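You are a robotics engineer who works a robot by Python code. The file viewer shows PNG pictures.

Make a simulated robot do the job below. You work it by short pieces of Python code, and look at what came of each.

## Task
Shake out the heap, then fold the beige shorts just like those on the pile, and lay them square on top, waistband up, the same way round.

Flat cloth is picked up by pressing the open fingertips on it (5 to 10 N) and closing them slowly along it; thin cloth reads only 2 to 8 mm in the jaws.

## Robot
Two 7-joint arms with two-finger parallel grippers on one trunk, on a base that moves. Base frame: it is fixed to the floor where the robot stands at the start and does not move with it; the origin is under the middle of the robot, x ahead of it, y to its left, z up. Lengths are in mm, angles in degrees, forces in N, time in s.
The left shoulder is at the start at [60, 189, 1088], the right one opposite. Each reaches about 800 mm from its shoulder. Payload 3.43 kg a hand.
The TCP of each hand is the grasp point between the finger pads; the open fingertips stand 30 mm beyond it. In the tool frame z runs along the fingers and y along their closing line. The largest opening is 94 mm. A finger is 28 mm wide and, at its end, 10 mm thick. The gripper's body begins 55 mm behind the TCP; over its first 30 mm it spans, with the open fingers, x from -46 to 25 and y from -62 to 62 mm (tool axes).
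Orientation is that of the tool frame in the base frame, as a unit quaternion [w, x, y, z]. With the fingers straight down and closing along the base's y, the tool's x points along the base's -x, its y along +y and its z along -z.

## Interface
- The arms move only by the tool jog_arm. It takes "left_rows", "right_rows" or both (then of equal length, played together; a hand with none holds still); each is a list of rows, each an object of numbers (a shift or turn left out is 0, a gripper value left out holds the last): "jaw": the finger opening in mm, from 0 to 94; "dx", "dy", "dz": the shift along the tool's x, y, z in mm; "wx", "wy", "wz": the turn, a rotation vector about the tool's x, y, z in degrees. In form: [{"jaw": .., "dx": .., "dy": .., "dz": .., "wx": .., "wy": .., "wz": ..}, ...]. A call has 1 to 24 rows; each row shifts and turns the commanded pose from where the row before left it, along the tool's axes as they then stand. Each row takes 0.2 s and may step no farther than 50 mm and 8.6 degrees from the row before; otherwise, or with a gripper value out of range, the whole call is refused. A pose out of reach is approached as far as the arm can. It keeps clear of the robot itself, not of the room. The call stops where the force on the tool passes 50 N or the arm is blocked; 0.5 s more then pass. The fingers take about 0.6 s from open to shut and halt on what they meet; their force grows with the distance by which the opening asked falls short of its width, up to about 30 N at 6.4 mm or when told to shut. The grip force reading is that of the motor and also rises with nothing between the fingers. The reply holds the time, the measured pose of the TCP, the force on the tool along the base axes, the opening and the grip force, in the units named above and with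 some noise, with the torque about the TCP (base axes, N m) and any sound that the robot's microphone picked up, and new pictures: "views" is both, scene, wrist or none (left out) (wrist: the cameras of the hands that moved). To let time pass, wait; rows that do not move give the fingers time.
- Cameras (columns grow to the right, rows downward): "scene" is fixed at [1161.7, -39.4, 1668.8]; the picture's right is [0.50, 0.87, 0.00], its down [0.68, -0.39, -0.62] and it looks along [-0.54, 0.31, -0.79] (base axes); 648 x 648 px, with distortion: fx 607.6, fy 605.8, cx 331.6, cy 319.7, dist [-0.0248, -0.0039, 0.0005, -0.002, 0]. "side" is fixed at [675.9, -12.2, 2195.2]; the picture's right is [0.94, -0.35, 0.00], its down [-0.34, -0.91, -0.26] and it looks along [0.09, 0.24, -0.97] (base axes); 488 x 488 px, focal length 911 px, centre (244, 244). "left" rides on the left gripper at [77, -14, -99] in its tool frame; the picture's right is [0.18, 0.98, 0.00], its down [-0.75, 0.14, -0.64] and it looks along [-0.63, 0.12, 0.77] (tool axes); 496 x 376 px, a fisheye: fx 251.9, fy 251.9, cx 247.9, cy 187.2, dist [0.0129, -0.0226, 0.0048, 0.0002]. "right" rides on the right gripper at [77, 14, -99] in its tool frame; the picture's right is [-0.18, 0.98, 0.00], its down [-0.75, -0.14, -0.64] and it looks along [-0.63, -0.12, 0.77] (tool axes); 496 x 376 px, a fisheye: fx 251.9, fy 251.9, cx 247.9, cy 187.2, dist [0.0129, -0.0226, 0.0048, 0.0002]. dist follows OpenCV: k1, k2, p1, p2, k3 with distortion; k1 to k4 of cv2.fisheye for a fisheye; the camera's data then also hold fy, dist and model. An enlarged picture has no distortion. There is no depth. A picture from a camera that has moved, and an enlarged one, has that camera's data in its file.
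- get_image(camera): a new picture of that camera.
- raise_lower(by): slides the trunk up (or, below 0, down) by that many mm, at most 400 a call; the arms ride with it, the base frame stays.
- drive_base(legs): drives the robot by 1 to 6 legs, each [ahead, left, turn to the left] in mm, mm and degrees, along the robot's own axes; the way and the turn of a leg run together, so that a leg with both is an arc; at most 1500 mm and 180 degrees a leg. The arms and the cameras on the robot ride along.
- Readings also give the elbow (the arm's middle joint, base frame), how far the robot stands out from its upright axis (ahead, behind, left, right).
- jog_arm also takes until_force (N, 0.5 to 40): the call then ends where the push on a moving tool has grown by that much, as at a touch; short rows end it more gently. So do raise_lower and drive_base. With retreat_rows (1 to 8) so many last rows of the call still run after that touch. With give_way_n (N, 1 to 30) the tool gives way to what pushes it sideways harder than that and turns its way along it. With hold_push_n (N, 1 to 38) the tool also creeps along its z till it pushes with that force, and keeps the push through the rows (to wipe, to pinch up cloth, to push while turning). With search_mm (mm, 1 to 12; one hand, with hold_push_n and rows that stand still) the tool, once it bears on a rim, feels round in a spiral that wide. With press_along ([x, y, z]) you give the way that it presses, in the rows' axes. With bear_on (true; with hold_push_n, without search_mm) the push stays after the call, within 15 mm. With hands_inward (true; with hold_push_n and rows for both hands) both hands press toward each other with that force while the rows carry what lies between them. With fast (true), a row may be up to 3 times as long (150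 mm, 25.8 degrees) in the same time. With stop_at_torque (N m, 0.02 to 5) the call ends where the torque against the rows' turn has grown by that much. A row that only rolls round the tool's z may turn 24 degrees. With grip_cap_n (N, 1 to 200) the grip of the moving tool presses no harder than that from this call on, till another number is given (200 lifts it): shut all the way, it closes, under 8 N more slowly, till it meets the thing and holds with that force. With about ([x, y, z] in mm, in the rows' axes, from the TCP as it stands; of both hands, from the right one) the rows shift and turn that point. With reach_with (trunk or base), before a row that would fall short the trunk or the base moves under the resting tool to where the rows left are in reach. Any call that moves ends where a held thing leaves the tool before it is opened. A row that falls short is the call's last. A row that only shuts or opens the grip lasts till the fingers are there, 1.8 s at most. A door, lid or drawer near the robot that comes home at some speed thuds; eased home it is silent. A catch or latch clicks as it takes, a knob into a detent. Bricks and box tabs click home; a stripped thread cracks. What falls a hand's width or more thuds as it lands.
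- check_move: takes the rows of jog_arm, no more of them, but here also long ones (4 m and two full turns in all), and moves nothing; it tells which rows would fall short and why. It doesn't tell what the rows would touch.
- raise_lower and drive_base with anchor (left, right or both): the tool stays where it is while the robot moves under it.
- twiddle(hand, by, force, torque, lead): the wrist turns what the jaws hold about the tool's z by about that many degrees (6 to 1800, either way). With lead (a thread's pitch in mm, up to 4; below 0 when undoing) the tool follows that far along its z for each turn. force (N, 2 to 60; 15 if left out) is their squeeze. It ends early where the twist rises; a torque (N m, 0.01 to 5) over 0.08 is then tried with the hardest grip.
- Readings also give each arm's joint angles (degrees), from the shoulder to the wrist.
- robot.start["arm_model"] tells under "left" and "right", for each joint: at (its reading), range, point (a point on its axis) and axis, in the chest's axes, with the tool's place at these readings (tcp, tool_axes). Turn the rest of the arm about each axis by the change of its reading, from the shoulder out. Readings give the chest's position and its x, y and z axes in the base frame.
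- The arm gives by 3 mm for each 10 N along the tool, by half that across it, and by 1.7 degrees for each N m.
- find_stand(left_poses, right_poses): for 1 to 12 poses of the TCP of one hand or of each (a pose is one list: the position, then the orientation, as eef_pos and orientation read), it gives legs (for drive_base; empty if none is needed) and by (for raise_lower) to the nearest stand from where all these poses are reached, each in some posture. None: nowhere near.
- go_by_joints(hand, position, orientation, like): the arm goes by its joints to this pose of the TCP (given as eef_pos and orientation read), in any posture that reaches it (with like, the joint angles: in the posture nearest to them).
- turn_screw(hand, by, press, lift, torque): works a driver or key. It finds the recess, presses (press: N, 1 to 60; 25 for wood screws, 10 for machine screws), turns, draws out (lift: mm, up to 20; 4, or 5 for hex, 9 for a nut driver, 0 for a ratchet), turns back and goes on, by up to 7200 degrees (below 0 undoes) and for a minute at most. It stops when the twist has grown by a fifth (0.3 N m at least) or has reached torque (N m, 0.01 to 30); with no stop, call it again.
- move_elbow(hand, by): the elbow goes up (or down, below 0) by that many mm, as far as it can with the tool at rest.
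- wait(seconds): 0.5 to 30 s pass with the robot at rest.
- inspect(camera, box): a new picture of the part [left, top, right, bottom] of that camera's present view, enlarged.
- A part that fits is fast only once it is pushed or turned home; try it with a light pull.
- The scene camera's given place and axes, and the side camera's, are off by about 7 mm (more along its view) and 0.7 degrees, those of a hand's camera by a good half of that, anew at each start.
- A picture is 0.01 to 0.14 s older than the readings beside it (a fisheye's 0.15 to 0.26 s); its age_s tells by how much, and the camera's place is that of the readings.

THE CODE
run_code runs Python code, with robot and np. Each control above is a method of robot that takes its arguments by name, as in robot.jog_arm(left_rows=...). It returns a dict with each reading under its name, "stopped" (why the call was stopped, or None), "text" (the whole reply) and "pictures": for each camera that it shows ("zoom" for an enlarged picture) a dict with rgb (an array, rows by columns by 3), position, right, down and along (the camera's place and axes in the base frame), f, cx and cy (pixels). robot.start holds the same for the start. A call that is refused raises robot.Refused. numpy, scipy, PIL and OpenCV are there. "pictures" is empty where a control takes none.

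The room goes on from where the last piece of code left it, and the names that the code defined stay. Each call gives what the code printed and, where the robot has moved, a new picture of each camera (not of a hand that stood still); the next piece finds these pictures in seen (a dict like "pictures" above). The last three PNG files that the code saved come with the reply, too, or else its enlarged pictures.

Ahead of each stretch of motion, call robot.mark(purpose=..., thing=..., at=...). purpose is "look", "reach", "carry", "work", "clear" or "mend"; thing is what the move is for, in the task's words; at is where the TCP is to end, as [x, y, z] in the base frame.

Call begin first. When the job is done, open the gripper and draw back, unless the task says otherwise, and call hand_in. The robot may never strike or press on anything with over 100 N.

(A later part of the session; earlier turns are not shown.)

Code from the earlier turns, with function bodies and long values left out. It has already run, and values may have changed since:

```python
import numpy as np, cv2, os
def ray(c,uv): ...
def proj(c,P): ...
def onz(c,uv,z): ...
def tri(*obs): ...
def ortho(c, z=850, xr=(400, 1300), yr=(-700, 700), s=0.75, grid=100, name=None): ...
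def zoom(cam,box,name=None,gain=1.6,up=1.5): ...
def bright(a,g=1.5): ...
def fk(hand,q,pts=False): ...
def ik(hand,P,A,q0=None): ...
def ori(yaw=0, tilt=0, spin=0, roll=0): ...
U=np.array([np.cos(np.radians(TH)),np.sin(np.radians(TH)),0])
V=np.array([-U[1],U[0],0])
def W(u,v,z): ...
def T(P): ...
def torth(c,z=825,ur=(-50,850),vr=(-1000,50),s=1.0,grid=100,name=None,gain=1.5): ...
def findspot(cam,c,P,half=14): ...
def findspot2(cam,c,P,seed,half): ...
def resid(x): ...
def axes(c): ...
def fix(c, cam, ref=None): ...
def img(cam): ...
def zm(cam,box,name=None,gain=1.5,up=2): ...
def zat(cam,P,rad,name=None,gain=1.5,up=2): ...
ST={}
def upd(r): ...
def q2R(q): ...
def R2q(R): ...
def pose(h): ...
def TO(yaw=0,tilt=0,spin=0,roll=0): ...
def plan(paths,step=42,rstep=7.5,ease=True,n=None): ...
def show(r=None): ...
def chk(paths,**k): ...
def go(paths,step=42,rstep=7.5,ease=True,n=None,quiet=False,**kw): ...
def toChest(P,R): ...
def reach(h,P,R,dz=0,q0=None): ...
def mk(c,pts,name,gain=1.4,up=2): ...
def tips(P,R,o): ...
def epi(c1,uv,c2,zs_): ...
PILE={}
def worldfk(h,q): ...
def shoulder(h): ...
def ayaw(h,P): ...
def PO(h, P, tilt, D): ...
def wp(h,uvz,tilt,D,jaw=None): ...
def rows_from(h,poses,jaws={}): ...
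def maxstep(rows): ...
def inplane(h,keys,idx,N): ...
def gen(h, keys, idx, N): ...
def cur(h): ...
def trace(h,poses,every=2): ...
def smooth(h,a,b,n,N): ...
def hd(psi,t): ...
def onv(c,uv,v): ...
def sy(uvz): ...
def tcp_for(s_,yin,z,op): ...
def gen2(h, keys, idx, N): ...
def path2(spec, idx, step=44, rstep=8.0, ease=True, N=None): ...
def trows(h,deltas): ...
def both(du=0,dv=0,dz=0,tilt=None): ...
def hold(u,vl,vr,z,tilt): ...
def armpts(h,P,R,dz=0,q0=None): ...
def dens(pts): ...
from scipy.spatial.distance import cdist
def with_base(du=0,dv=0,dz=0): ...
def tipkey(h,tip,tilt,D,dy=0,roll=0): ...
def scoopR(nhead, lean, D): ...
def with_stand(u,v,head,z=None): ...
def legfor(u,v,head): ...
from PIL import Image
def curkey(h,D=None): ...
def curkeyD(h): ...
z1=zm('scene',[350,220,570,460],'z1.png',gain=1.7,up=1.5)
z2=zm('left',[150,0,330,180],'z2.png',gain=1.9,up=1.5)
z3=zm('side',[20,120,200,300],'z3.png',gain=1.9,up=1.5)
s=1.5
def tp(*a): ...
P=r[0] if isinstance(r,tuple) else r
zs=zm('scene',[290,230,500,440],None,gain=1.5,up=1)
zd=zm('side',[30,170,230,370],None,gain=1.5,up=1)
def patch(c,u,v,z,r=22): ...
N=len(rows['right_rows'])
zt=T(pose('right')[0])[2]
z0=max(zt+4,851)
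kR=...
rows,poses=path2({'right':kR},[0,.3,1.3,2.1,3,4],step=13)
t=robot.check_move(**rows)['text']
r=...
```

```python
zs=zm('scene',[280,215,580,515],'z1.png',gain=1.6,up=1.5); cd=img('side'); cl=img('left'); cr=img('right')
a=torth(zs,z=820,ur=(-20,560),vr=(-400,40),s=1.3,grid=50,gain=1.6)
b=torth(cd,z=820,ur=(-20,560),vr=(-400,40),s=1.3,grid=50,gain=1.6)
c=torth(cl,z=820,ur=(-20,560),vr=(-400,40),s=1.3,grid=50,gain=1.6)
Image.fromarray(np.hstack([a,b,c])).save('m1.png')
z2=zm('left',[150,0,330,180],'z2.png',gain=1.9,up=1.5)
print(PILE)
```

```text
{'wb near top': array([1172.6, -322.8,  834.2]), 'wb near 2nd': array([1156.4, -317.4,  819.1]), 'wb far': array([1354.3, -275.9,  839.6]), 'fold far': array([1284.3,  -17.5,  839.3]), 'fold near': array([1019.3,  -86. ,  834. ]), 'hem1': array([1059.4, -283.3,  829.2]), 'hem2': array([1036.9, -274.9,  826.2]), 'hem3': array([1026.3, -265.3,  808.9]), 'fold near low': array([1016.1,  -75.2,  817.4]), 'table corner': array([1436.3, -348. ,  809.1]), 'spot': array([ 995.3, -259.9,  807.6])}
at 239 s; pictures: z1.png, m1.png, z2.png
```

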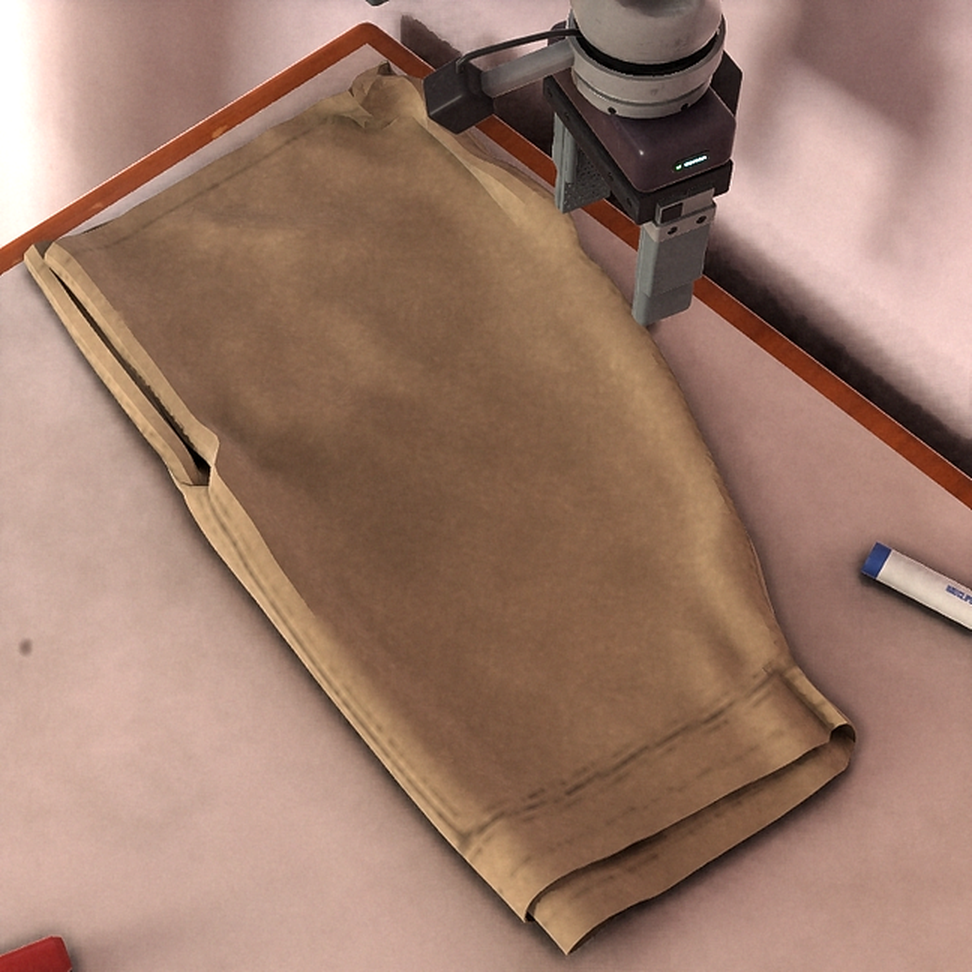

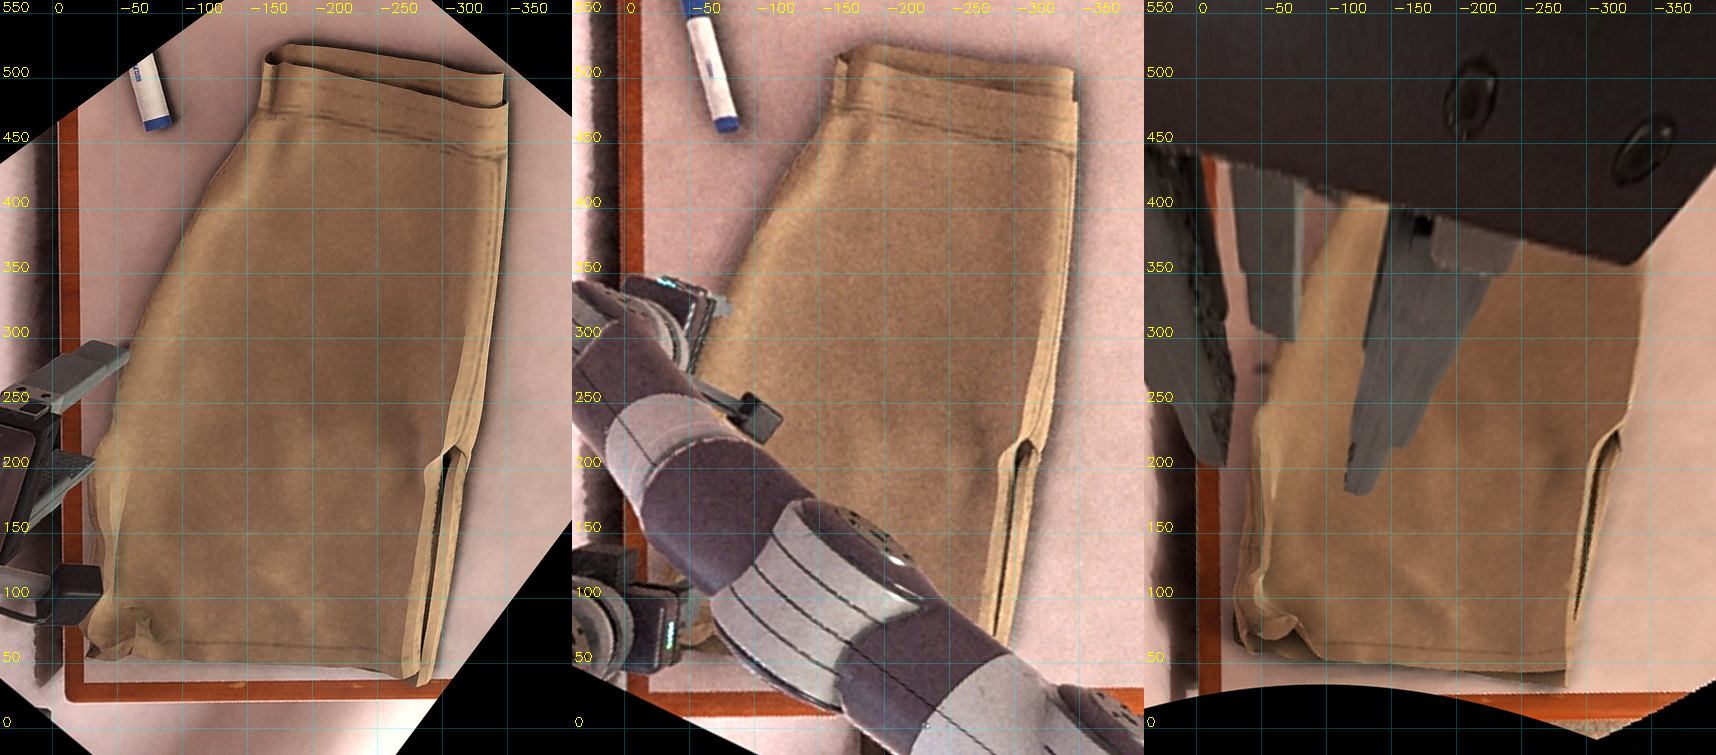

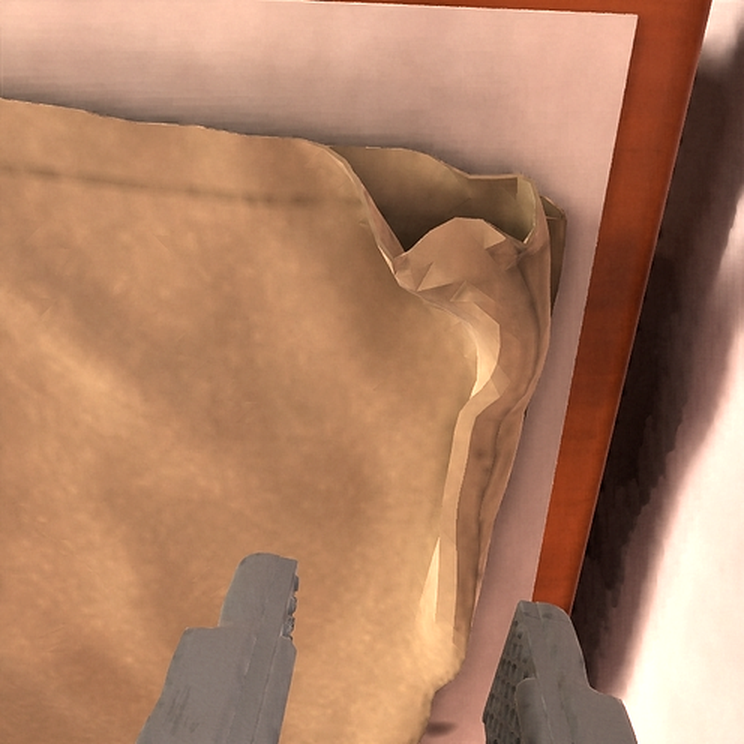

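```python
AX=-5.5
GR=W(58,-257,846);GL=W(74,-93,846)
RR=scoopR(180+AX,8,90+AX);RL=scoopR(180+AX,8,-90+AX)
def tv(x): return np.array([x@U,x@V,x[2]]).round(2)
print('R axes',[tv(RR[:,i]) for i in range(3)]);print('L axes',[tv(RL[:,i]) for i in range(3)])
print([T(p).round() for p in tips(GR,RR,54)],[T(p).round() for p in tips(GL,RL,54)])
print([ (j['range']) for j in robot.start['arm_model']['left']['joints']] if 'joints' in robot.start['arm_model']['left'] else robot.start['arm_model']['left'])
for st in [(-290,-320,3),(-300,-320,8),(-270,-320,10)]:
  with with_stand(*st):
    print(st)
    for P,Q in [(GR,GL),(W(55,-302,940),W(55,-137,940)),(W(170,-302,1010),W(170,-137,1010)),(W(305,-302,870),W(305,-137,870))]:
        qa,ea,pa=armpts('right',P,RR,q0=[30,40,25,75,0,30,-20]);qb,eb,pb=armpts('left',Q,RL,q0=[0,30,25,85,0,20,60])
        print('  ',qa.round(),round(ea,1),qb.round(),round(eb,1),'gap',round(cdist(dens(pa),dens(pb)).min()),'maxv',round(max(T(p)[1] for p in pb)))
```

```text
R axes [array([-0.1, -1. ,  0. ]), array([-0.99,  0.09, -0.14]), array([ 0.14, -0.01, -0.99])]
L axes [array([ 0.1,  1. , -0. ]), array([ 0.99, -0.09,  0.14]), array([ 0.14, -0.01, -0.99])]
[array([  89., -260.,  820.]), array([  36., -255.,  813.])] [array([ 52., -91., 813.]), array([105., -96., 820.])]
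{'at': [21.38, -4.88, 13.83, 117.05, 0.25, 53.51, -21.33], 'range': [[-129.0, 129.0], [-18.0, 155.0], [-26.0, 95.0], [2.0, 147.0], [-164.0, 164.0], [-115.0, 55.0], [-172.0, 172.0]], 'point': [[59.2, 188.2, -99.4], [59.2, 188.2, 0.6], [46.4, 183.1, 158.7], [101.2, 204.5, 310.2], [185.4, 237.5, 287.5], [324.1, 291.8, 179.5], [324.8, 291.9, 109.5]], 'axis': [[-0.0008, -0.0006, 1.0], [-0.3646, 0.9312, 0.0003], [-0.3646, 0.9312, 0.0003], [-0.3646, 0.9312, 0.0003], [-0.7538, -0.2953, 0.5871], [-0.367, 0.9302, -0.0033], [-0.01, -0.0004, 0.9999]], 'slides': [False, False, False, False, False, False, False], 'tcp': [326.1, 291.9, -25.5], 'tool_axes': [[-0.9999, -0.0036, -0.01], [-0.0036, 1.0, 0.0004], [0.01, 0.0004, -0.9999]]}
(-290, -320, 3)
   [-42.  28.  45.  88. -25.  15. -16.] 0.0 [  5.  22.  47. 103. -81.  -2. -22.] 0.0 gap 165 maxv -90
   [-37.  14.  35. 107. -17.  20. -29.] 0.0 [ -4.   2.  43. 115.   3.  12. -97.] 0.0 gap 165 maxv -129
   [-27.  22.  23.  88.  -7.  40. -50.] 0.0 [ -4.  17.  24.  97.   1.  34. -96.] 0.0 gap 165 maxv -129
   [-20.  64.  13.  52.  -5.  45. -58.] 0.0 [ -4.  59.  15.  60.   1.  38. -96.] 0.0 gap 165 maxv -129
(-300, -320, 8)
   [-37.  26.  48.  89. -26.  14. -14.] 0.0 [ -2.  33.  30. 109. -82.  -2. -20.] 0.0 gap 165 maxv -90
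   [-32.  12.  36. 109. -18.  19. -28.] 0.0 [-10.   8.  38. 112.   2.  14. -96.] 0.0 gap 165 maxv -125
   [-21.  21.  23.  90.  -7.  39. -50.] 0.0 [ -9.  21.  23.  91.   1.  37. -95.] 0.0 gap 165 maxv -125
   [-14.  62.  14.  54.  -5.  43. -59.] 0.0 [ -9.  66.  10.  51.   1.  45. -95.] 0.0 gap 165 maxv -125
(-270, -320, 10)
   [-39.  18.  58.  88. -29.  13.  -7.] 0.0 [ -3.  23.  46. 104. -81.  -2. -22.] 0.0 gap 165 maxv -90
   [-34.   6.  40. 113. -22.  17. -20.] 0.0 [-12.   4.  41. 115.   3.  12. -96.] 0.0 gap 165 maxv -124
   [-22.  15.  25.  98.  -8.  35. -46.] 0.0 [-11.  17.  24.  96.   1.  35. -95.] 0.0 gap 165 maxv -124
   [-13.  53.  20.  65.  -7.  35. -56.] 0.0 [-11.  60.  15.  59.   1.  39. -95.] 0.0 gap 165 maxv -124
at 239 s; pictures: none, as the robot has not moved
```

```python
for st in [(-310,-320,5,1090),(-300,-320,5,1070),(-320,-320,5,1100)]:
  with with_stand(*st):
    print(st)
    for P,Q,tl in [(GR,GL,8),(W(55,-302,940),W(55,-137,940),8),(W(170,-302,1010),W(170,-137,1010),10),(W(305,-302,870),W(305,-137,870),12)]:
        qa,ea,pa=armpts('right',P,scoopR(180+AX,tl,90+AX),q0=[-30,20,45,85,-20,20,-20]);qb,eb,pb=armpts('left',Q,scoopR(180+AX,tl,-90+AX),q0=[0,15,40,100,0,20,-95])
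        print('  ',qa.round(),round(ea,1),qb.round(),round(eb,1),'gap',round(cdist(dens(pa),dens(pb)).min()),'maxv',round(max(T(p)[1] for p in pb)))
print(ST['stands out'],ST['trunk travel left (down, up)'],legfor(-310,-320,5))
```

```text
(-310, -320, 5, 1090)
   [-38.  20.  45.  89. -16.  22. -26.] 0.0 [   2.   14.   47.  100.    9.   12. -110.] 0.0 gap 164 maxv -90
   [-33.   3.  40. 100. -11.  31. -38.] 0.0 [ -6.  -0.  37. 111.   2.  24. -96.] 0.0 gap 165 maxv -127
   [-24.  15.  30.  78.  -8.  49. -51.] 0.0 [ -6.  14.  26.  87.   1.  43. -95.] 0.0 gap 165 maxv -127
   [-17.  55.  19.  49.  -8.  46. -57.] 0.0 [ -6.  55.  16.  55.   2.  42. -96.] 0.0 gap 165 maxv -127
(-300, -320, 5, 1070)
   [-39.  16.  45.  92. -15.  24. -26.] 0.0 [   2.   10.   46.  104.    8.   13. -110.] 0.0 gap 164 maxv -90
   [-34.  -0.  39. 102. -10.  34. -37.] 0.0 [ -6.  -4.  35. 114.   1.  27. -95.] 0.0 gap 165 maxv -127
   [-25.  12.  29.  80.  -7.  51. -50.] 0.0 [ -6.  10.  25.  89.   1.  46. -95.] 0.0 gap 165 maxv -127
   [-18.  50.  21.  52.  -8.  46. -57.] 0.0 [ -6.  50.  18.  59.   2.  42. -96.] 0.0 gap 165 maxv -127
(-320, -320, 5, 1100)
   [-37.  22.  45.  87. -16.  22. -27.] 0.0 [   2.   17.   47.   97.    8.   12. -110.] 0.0 gap 164 maxv -90
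   [-32.   6.  41.  98. -11.  30. -38.] 0.0 [ -6.   3.  38. 109.   2.  23. -96.] 0.0 gap 165 maxv -127
   [-23.  17.  30.  77.  -8.  48. -51.] 0.0 [ -6.  16.  26.  85.   1.  43. -95.] 0.0 gap 165 maxv -127
   [-17.  60.  17.  46.  -8.  48. -58.] 0.0 [ -6.  59.  14.  52.   2.  43. -96.] 0.0 gap 165 maxv -127
[650.0, 250.0, 280.0, 260.0] [-713.0, 277.0] [12.957162952977326, 134.03057907914322, -45.5]
at 239 s; pictures: none, as the robot has not moved
```

```python
robot.mark(purpose='reach',thing='leg hems of the beige shorts',at=list(GR))
r=upd(robot.drive_base(legs=[legfor(-310,-320,5)],anchor='left'));print(r['stopped']);show();print(ST['robot x, y, heading'],ST['stands out'])
```

```text
None
left [ 98.  -81.8 996.2] z-axis [ 0.14  0.06 -0.99] open 40.6 F [-0.1, -0.1, 0.4] q [-0.1, 9.5, 28.7, 106.5, -5.1, 26.7, -9.1]
right [ 318.7 -441.4  923.8] z-axis [ 0.12  0.02 -0.99] open 71.9 F [0.2, 0.3, 0.2] q [-0.4, 51.9, 17.7, 57.0, 0.3, 46.3, -20.2]
chest [-305.9 -321.6 1140.5] t 245.3 stopped None
[184.6, 160.9, 15.5] [650.0, 260.0, 260.0, 260.0]
at 245 s; pictures: scene, right, left, side
```

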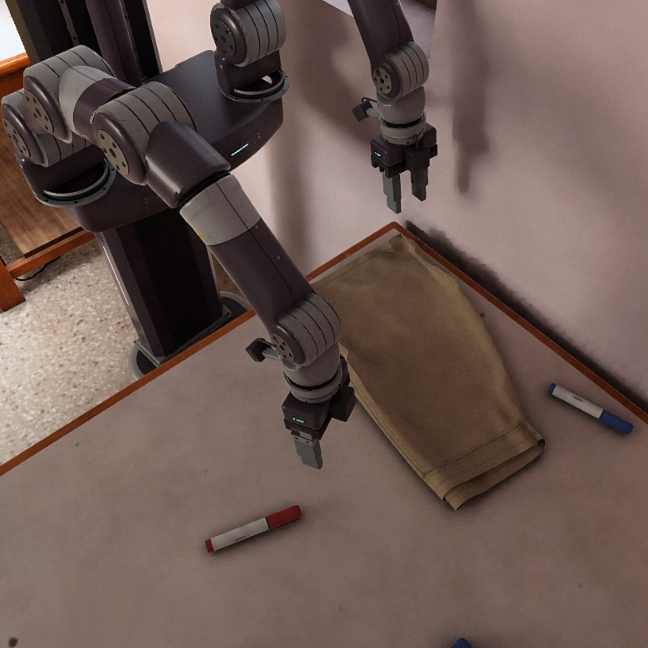

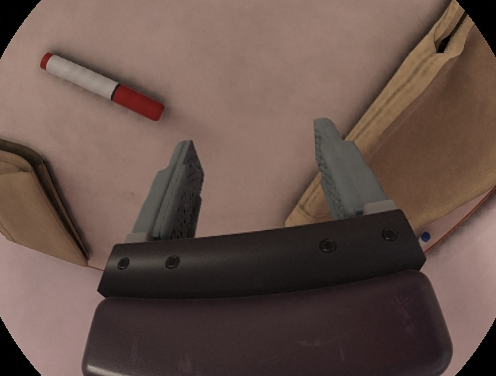

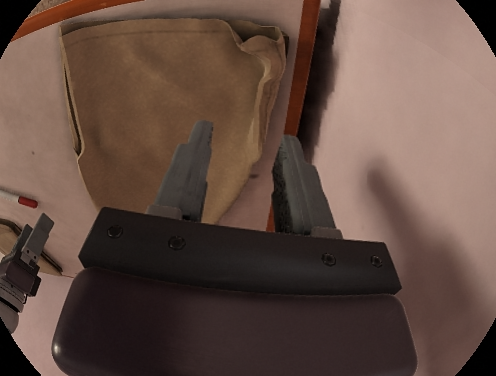

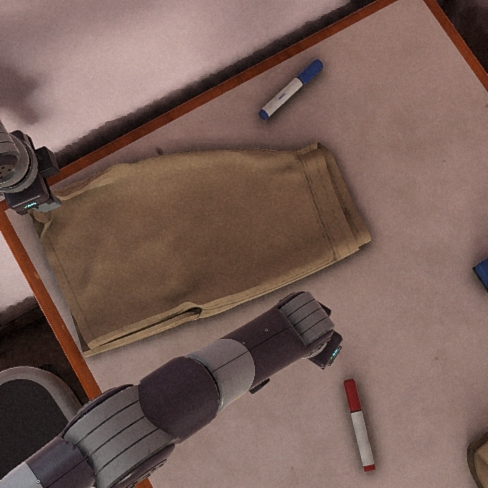

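```python
zd=zm('side',[0,170,200,370],None,gain=1.6,up=1); zl=zm('left',[40,0,340,200],None,gain=1.6,up=1); cl=img('left'); cs=img('scene')
a=torth(zd,z=815,ur=(-10,200),vr=(-330,50),s=2.4,grid=25,gain=1.7)
b=torth(zl,z=815,ur=(-10,200),vr=(-330,50),s=2.4,grid=25,gain=1.7)
Image.fromarray(np.vstack([a,b])).save('m1.png')
# wall/floor line in the scene camera
for uv in [(203,222),(240,262),(270,292)]: print('floor-wall',T(onz(cs,uv,0)).round(), 'skirting top', T(onz(cs,uv,70)).round())
z1=zm('scene',[170,190,300,320],'z1.png',gain=1.5,up=1)
```

```text
floor-wall [-1038.    57.     0.] skirting top [-968.   26.   70.]
floor-wall [-769.   47.   -0.] skirting top [-711.   16.   70.]
floor-wall [-581.   46.    0.] skirting top [-530.   16.   70.]
at 245 s; pictures: m1.png, z1.png
```

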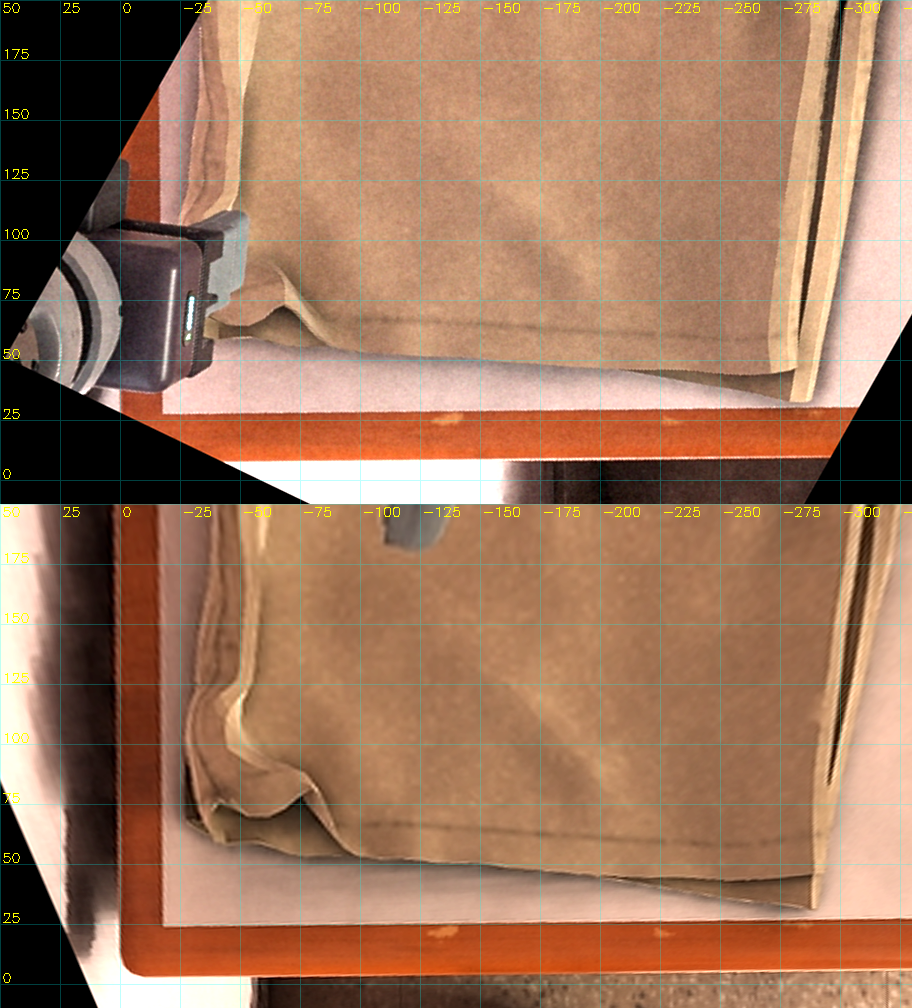

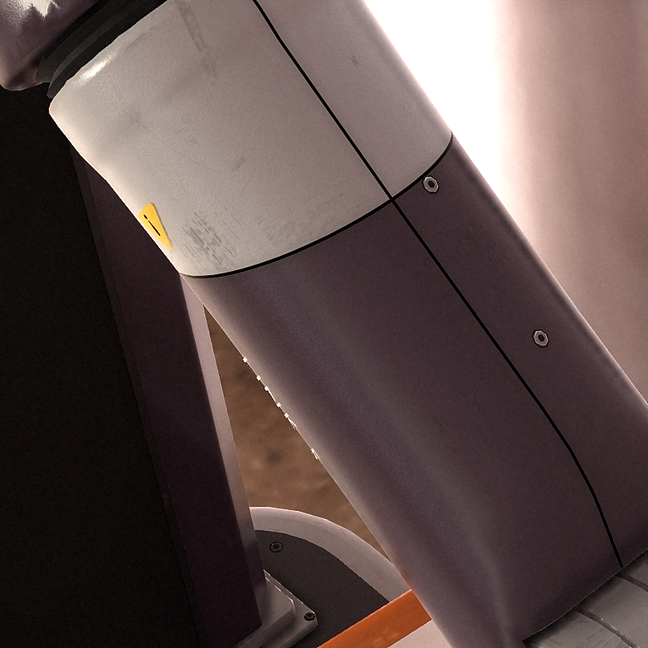

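```python
GR=W(53,-256,846);GL=W(70,-98,846)
RR=scoopR(180-4,8,90-4);RL=scoopR(180-4,8,-90-4)
up=np.array([0,0,72.])
pR=[(W(170,-350,945),scoopR(180+10,8,60),60),(GR+up,RR,56)]
pL=[(W(82,-96,965),scoopR(180+5,7,-50),50),(GL+up,RL,56)]
r=chk({'right':pR,'left':pL})
if 'every row' in r['text']:
    robot.mark(purpose='reach',thing='leg hems of the beige shorts',at=list(GR))
    r=go({'right':pR,'left':pL},quiet=True)
    if not r['stopped']:
        r=upd(robot.raise_lower(by=-50));show()
```

```text
13 rows: every row is in reach
left [ 70.  -98.9 868.3] z-axis [ 0.14 -0.01 -0.99] open 56.4 F [-0.1, -0.2, 0.2] q [-0.4, 14.1, 37.9, 108.1, 6.6, 12.0, -106.0]
right [  53.3 -257.1  867. ] z-axis [ 0.14 -0.01 -0.99] open 55.8 F [0.0, 0.3, 0.3] q [-38.5, 18.4, 38.8, 96.5, -16.9, 21.7, -26.0]
chest [-307.  -321.1 1090.2] t 250.2 stopped None
at 250 s; pictures: scene, right, left, side
```

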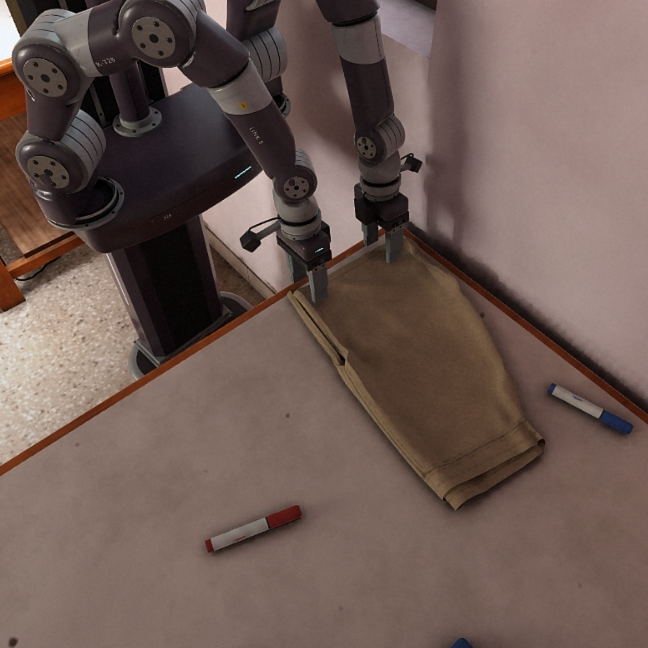

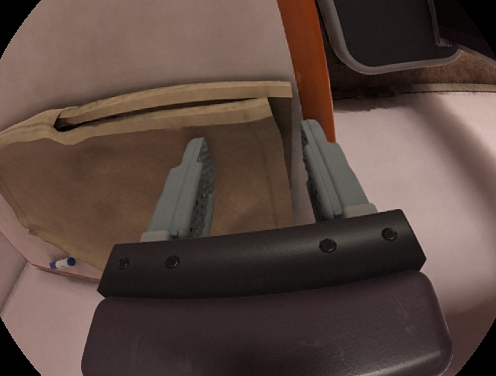

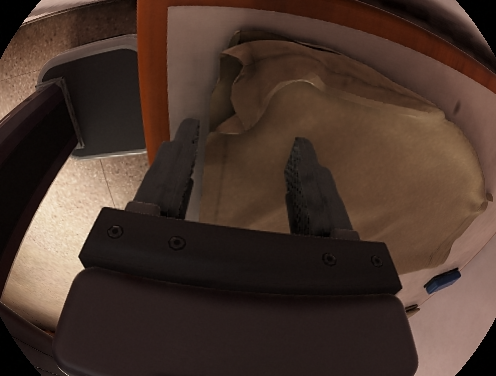

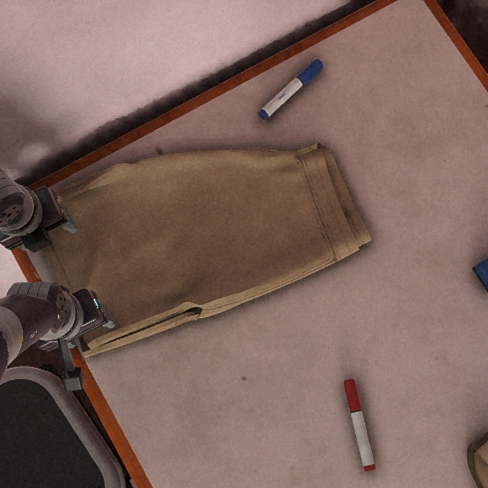

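```python
ims=[]
for h in ('right','left'):
    c=img(h);P,R=pose(h);P2=P-[0,0,T(P)[2]-845]
    pts=[P2+R@np.array([x,s*28,30]) for s in(-1,1) for x in(-12,12)]
    im=bright(c['rgb'],1.7).copy();im=cv2.resize(im,None,fx=2,fy=2,interpolation=cv2.INTER_CUBIC)
    for q in proj(c,np.array(pts)): cv2.circle(im,(int(q[0]*2),int(q[1]*2)),3,(0,255,0),-1)
    ims.append(im[60:520,250:800])
Image.fromarray(np.hstack(ims)).save('m1.png')
```

```text
at 250 s; pictures: m1.png
```

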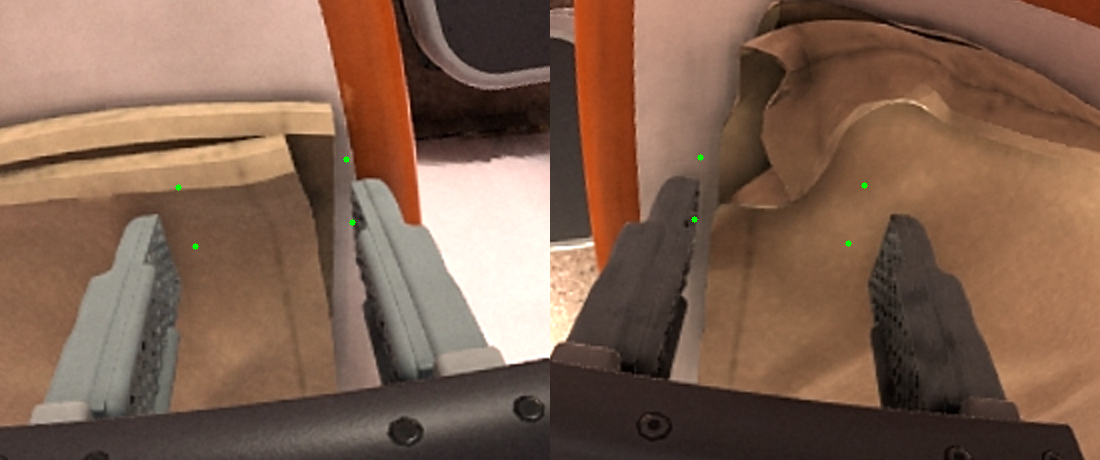

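```python
d=[(0,0,-7),(0,0,-6)]+[(0,0,-3)]*5
r=upd(robot.jog_arm(right_rows=trows('right',d),left_rows=trows('left',d),until_force=4));show();print(r['stopped'])
cl_=[{},{},{}]+[{'jaw':j} for j in (48,40,32,24,16,8,0)]+[{}]
r=upd(robot.jog_arm(right_rows=cl_,left_rows=cl_,hold_push_n=7));show();print(r['stopped'])
```

```text
left [ 70.5 -99.4 848.6] z-axis [ 0.14 -0.01 -0.99] open 56.4 F [0.2, 0.3, 0.3] q [-0.5, 16.8, 39.8, 106.3, 8.3, 9.2, -107.6]
right [  53.3 -256.7  847.8] z-axis [ 0.14 -0.01 -0.99] open 55.8 F [-0.1, 0.7, 0.3] q [-38.6, 20.8, 40.4, 94.9, -18.7, 19.4, -24.0]
chest [-306.7 -321.  1090.1] t 252.0 stopped stopped in row 6 (right hand): the force on the tool changed by as much as was asked; the commanded pose now lies on the row's line, as far along as the tool got
stopped in row 6 (right hand): the force on the tool changed by as much as was asked; the commanded pose now lies on the row's line, as far along as the tool got
left [ 71.4 -99.1 847.4] z-axis [ 0.15 -0.01 -0.99] open 6.5 F [-1.4, 1.0, 10.6] q [-0.5, 17.1, 40.0, 106.0, 8.0, 8.6, -107.3]
right [  53.4 -256.4  847.6] z-axis [ 0.14 -0.01 -0.99] open 10.2 F [0.5, 0.0, 7.3] q [-38.5, 21.3, 40.2, 94.7, -18.6, 19.5, -24.5]
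chest [-308.1 -321.3 1090. ] t 255.5 stopped None
None
at 256 s; pictures: scene, right, left, side
```

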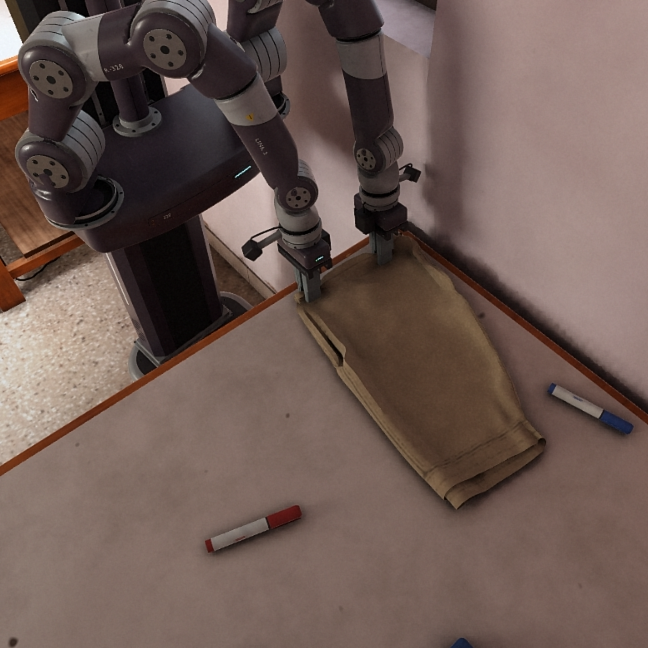

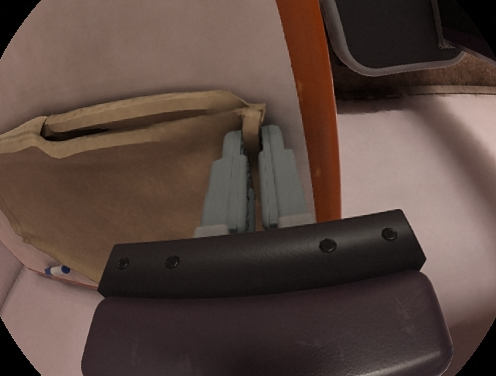

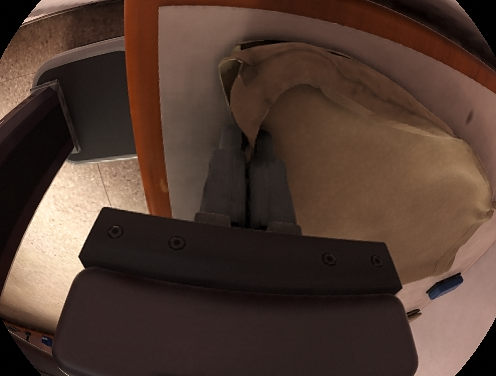

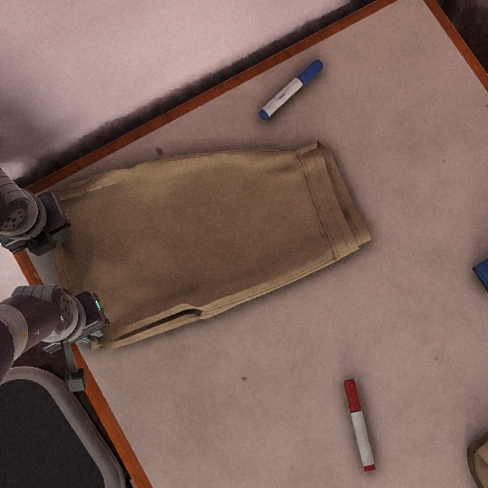

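```python
robot.mark(purpose='work',thing='fold the legs of the beige shorts across',at=list(W(50,-270,888)))
d=[(0,0,8),(-1,-4,16),(-2,-8,16)]
r=upd(robot.jog_arm(right_rows=trows('right',d),left_rows=trows('left',d)));show();print(r['stopped'])
z1=zm('right',[130,30,330,230],'z1.png',gain=2,up=1.3)
z2=zm('left',[150,10,350,210],'z2.png',gain=2.3,up=1.3)
z3=zm('scene',[270,200,450,380],'z3.png',gain=1.8,up=1.3)
```

```text
left [  68.6 -111.5  884.4] z-axis [ 0.14 -0.01 -0.99] open 6.2 F [-0.4, -0.2, -0.4] q [-2.7, 11.7, 36.5, 109.9, 4.1, 13.8, -101.3]
right [  50.8 -269.6  884.2] z-axis [ 0.14 -0.01 -0.99] open 9.6 F [-0.3, 0.7, -0.1] q [-37.3, 15.1, 37.7, 99.8, -15.2, 22.8, -29.2]
chest [-306.7 -321.5 1089.8] t 256.6 stopped None
None
at 258 s; pictures: scene, right, left, side, z1.png, z2.png, z3.png
```

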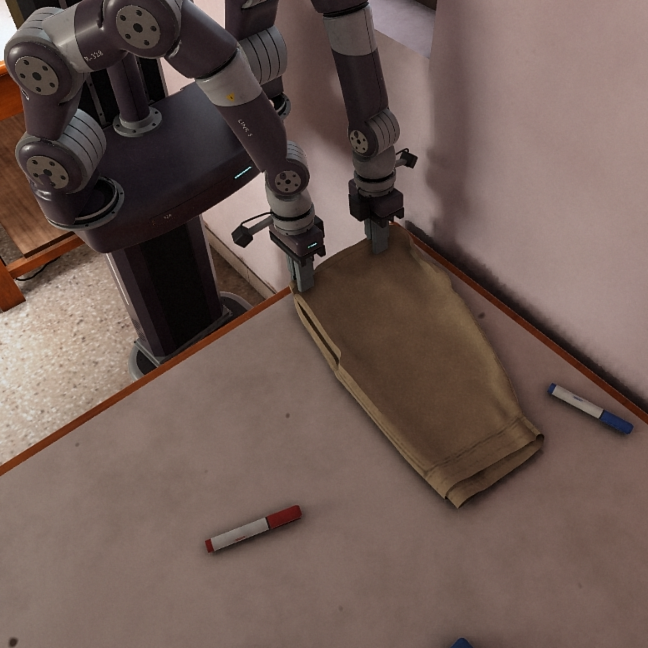

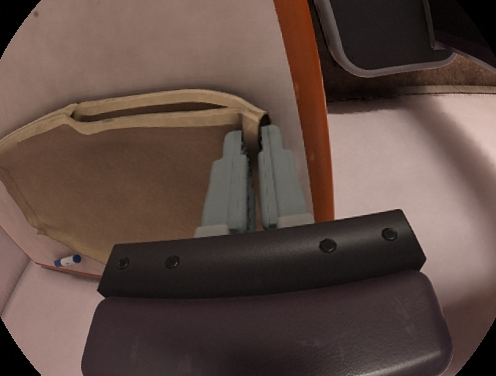

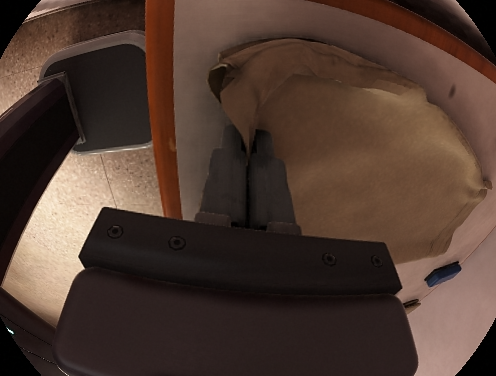

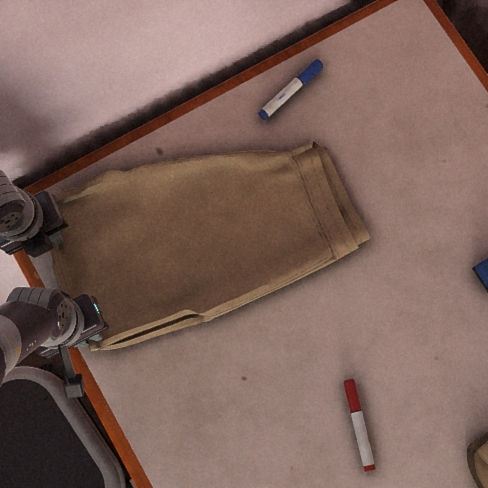

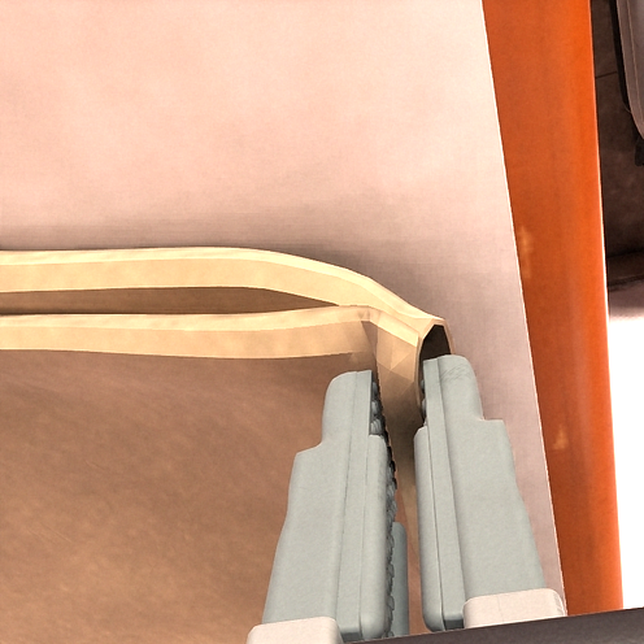

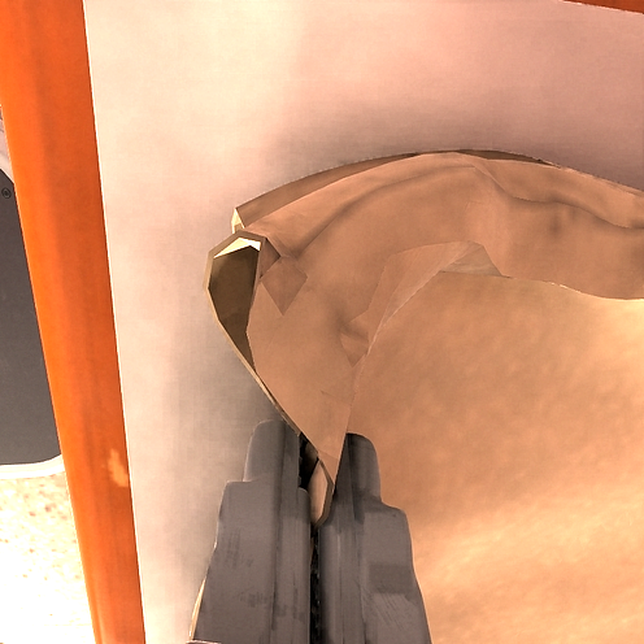

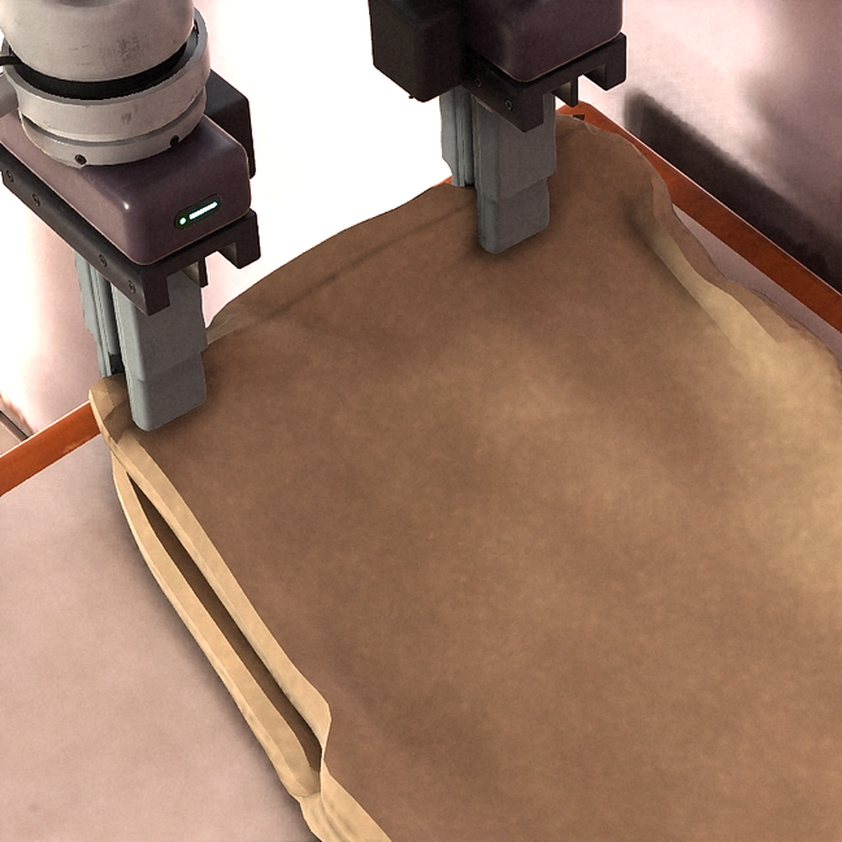

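```python
def hk(u,v,z,tl,ax,sp=158.):
    # both hem grips: R tcp at (u,v); L sp further along the hem
    a=np.radians(ax);PL=W(u-sp*np.sin(a),v+sp*np.cos(a),z)
    return (W(u,v,z),scoopR(180+ax,tl,90+ax),None),(PL,scoopR(180+ax,tl,-90+ax),None)
print(T(pose('left')[0])-T(pose('right')[0]))
ks=[hk(54,-292,915,8,-3.5),hk(60,-303,965,8,-1.5),hk(85,-305,1005,9,-1),hk(135,-305,1020,10,-1)]
pa={'right':[k[0] for k in ks],'left':[k[1] for k in ks]}
r=chk(pa,step=24)
if 'every row' in r['text']:
    robot.mark(purpose='work',thing='fold the legs of the beige shorts across',at=list(ks[-1][0][0]))
    r=go(pa,step=24)
    cs=img('scene'); cd=img('side')
    a=torth(cs,z=820,ur=(-20,620),vr=(-450,40),s=1.3,grid=50,gain=1.6)
    b=torth(cd,z=820,ur=(-20,620),vr=(-450,40),s=1.3,grid=50,gain=1.6)
    Image.fromarray(np.hstack([a,b])).save('m1.png')
```

```text
[ 17.76394646 158.12192197   0.2       ]
9 rows: every row is in reach
left [ 138.3 -147.1 1019. ] z-axis [ 0.17 -0.   -0.99] open 6.2 F [0.4, 3.3, -0.3] q [-8.9, 9.9, 20.8, 98.3, -0.5, 41.1, -87.8]
right [ 133.8 -305.8 1020.4] z-axis [ 0.18 -0.   -0.98] open 9.6 F [0.1, 0.6, 0.1] q [-25.4, 10.3, 23.1, 94.1, -8.0, 44.1, -51.8]
chest [-306.6 -321.5 1089.8] t 264.6 stopped None
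at 265 s; pictures: scene, right, left, side, m1.png
```

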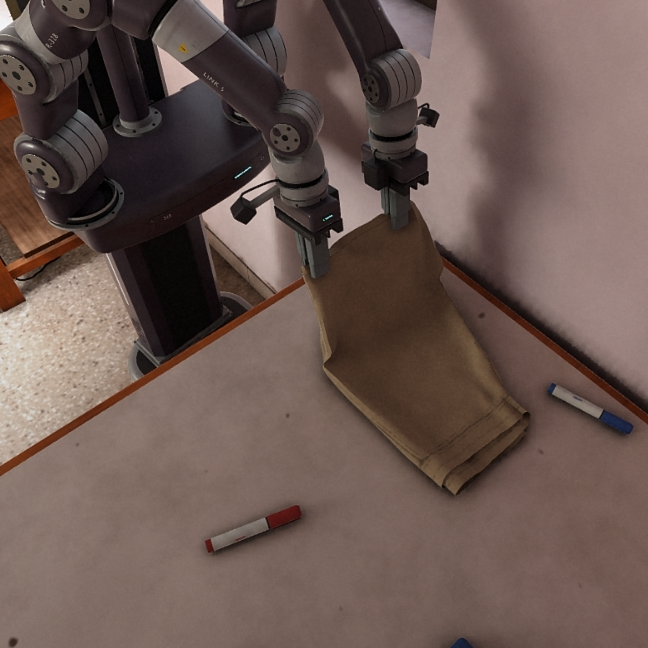

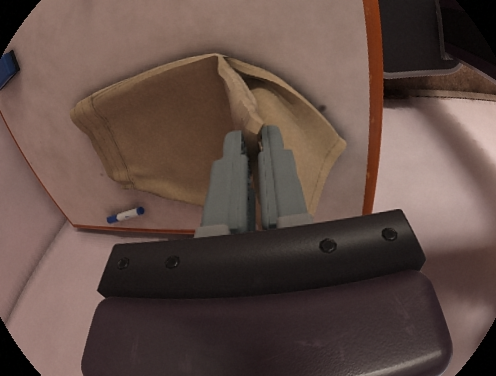

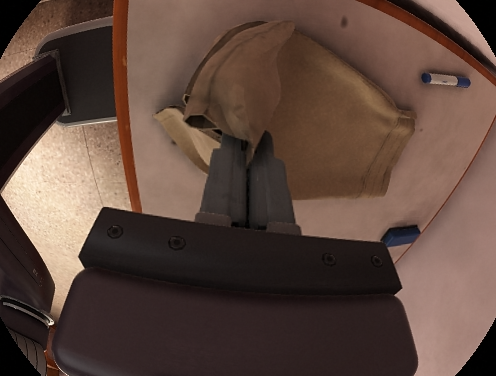

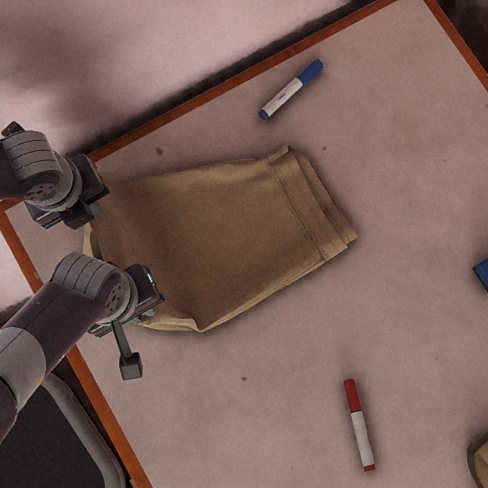

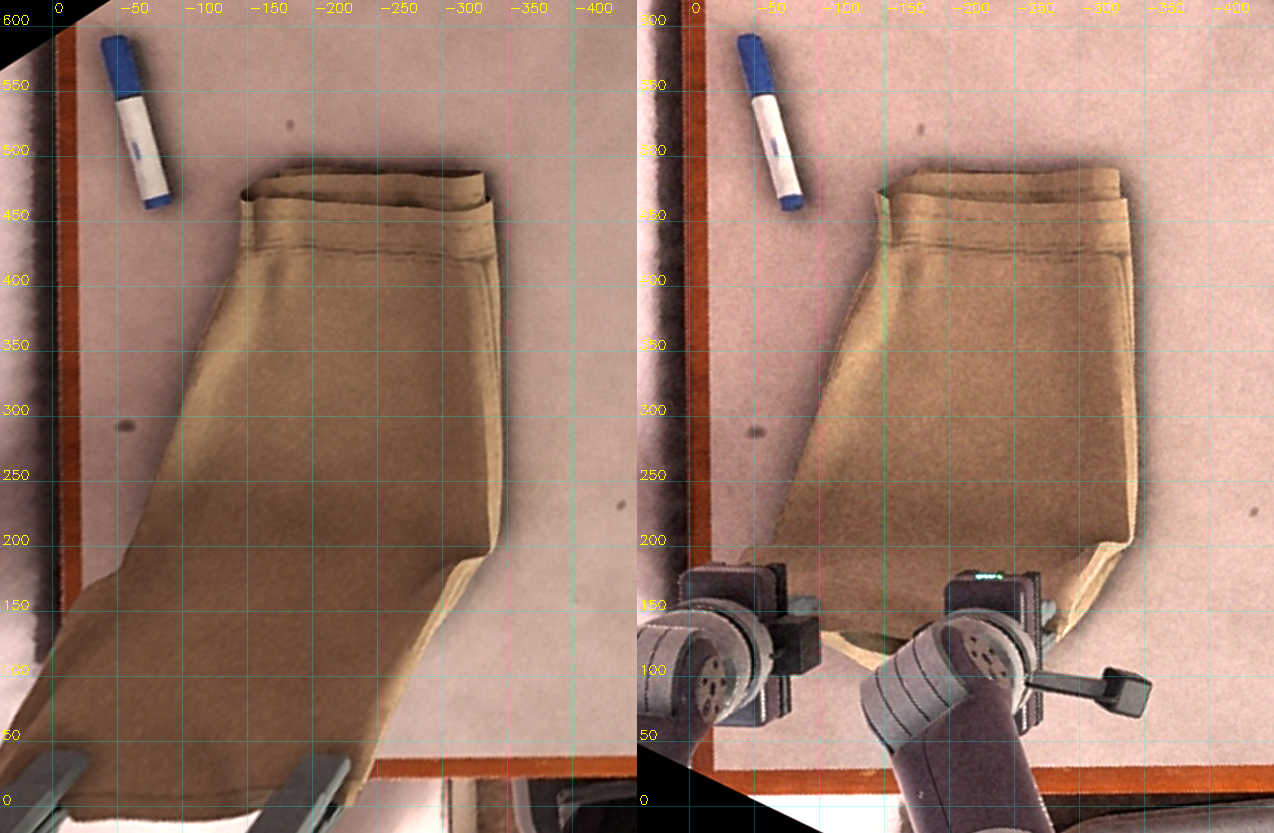

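```python
z1=zm('right',[170,30,380,240],'z1.png',gain=2,up=1.6)
z2=zm('left',[130,0,330,200],'z2.png',gain=2.3,up=1.6)
z3=zm('scene',[280,180,480,380],'z3.png',gain=1.8,up=1.3)
```

```text
at 271 s; pictures: z1.png, z2.png, z3.png
```

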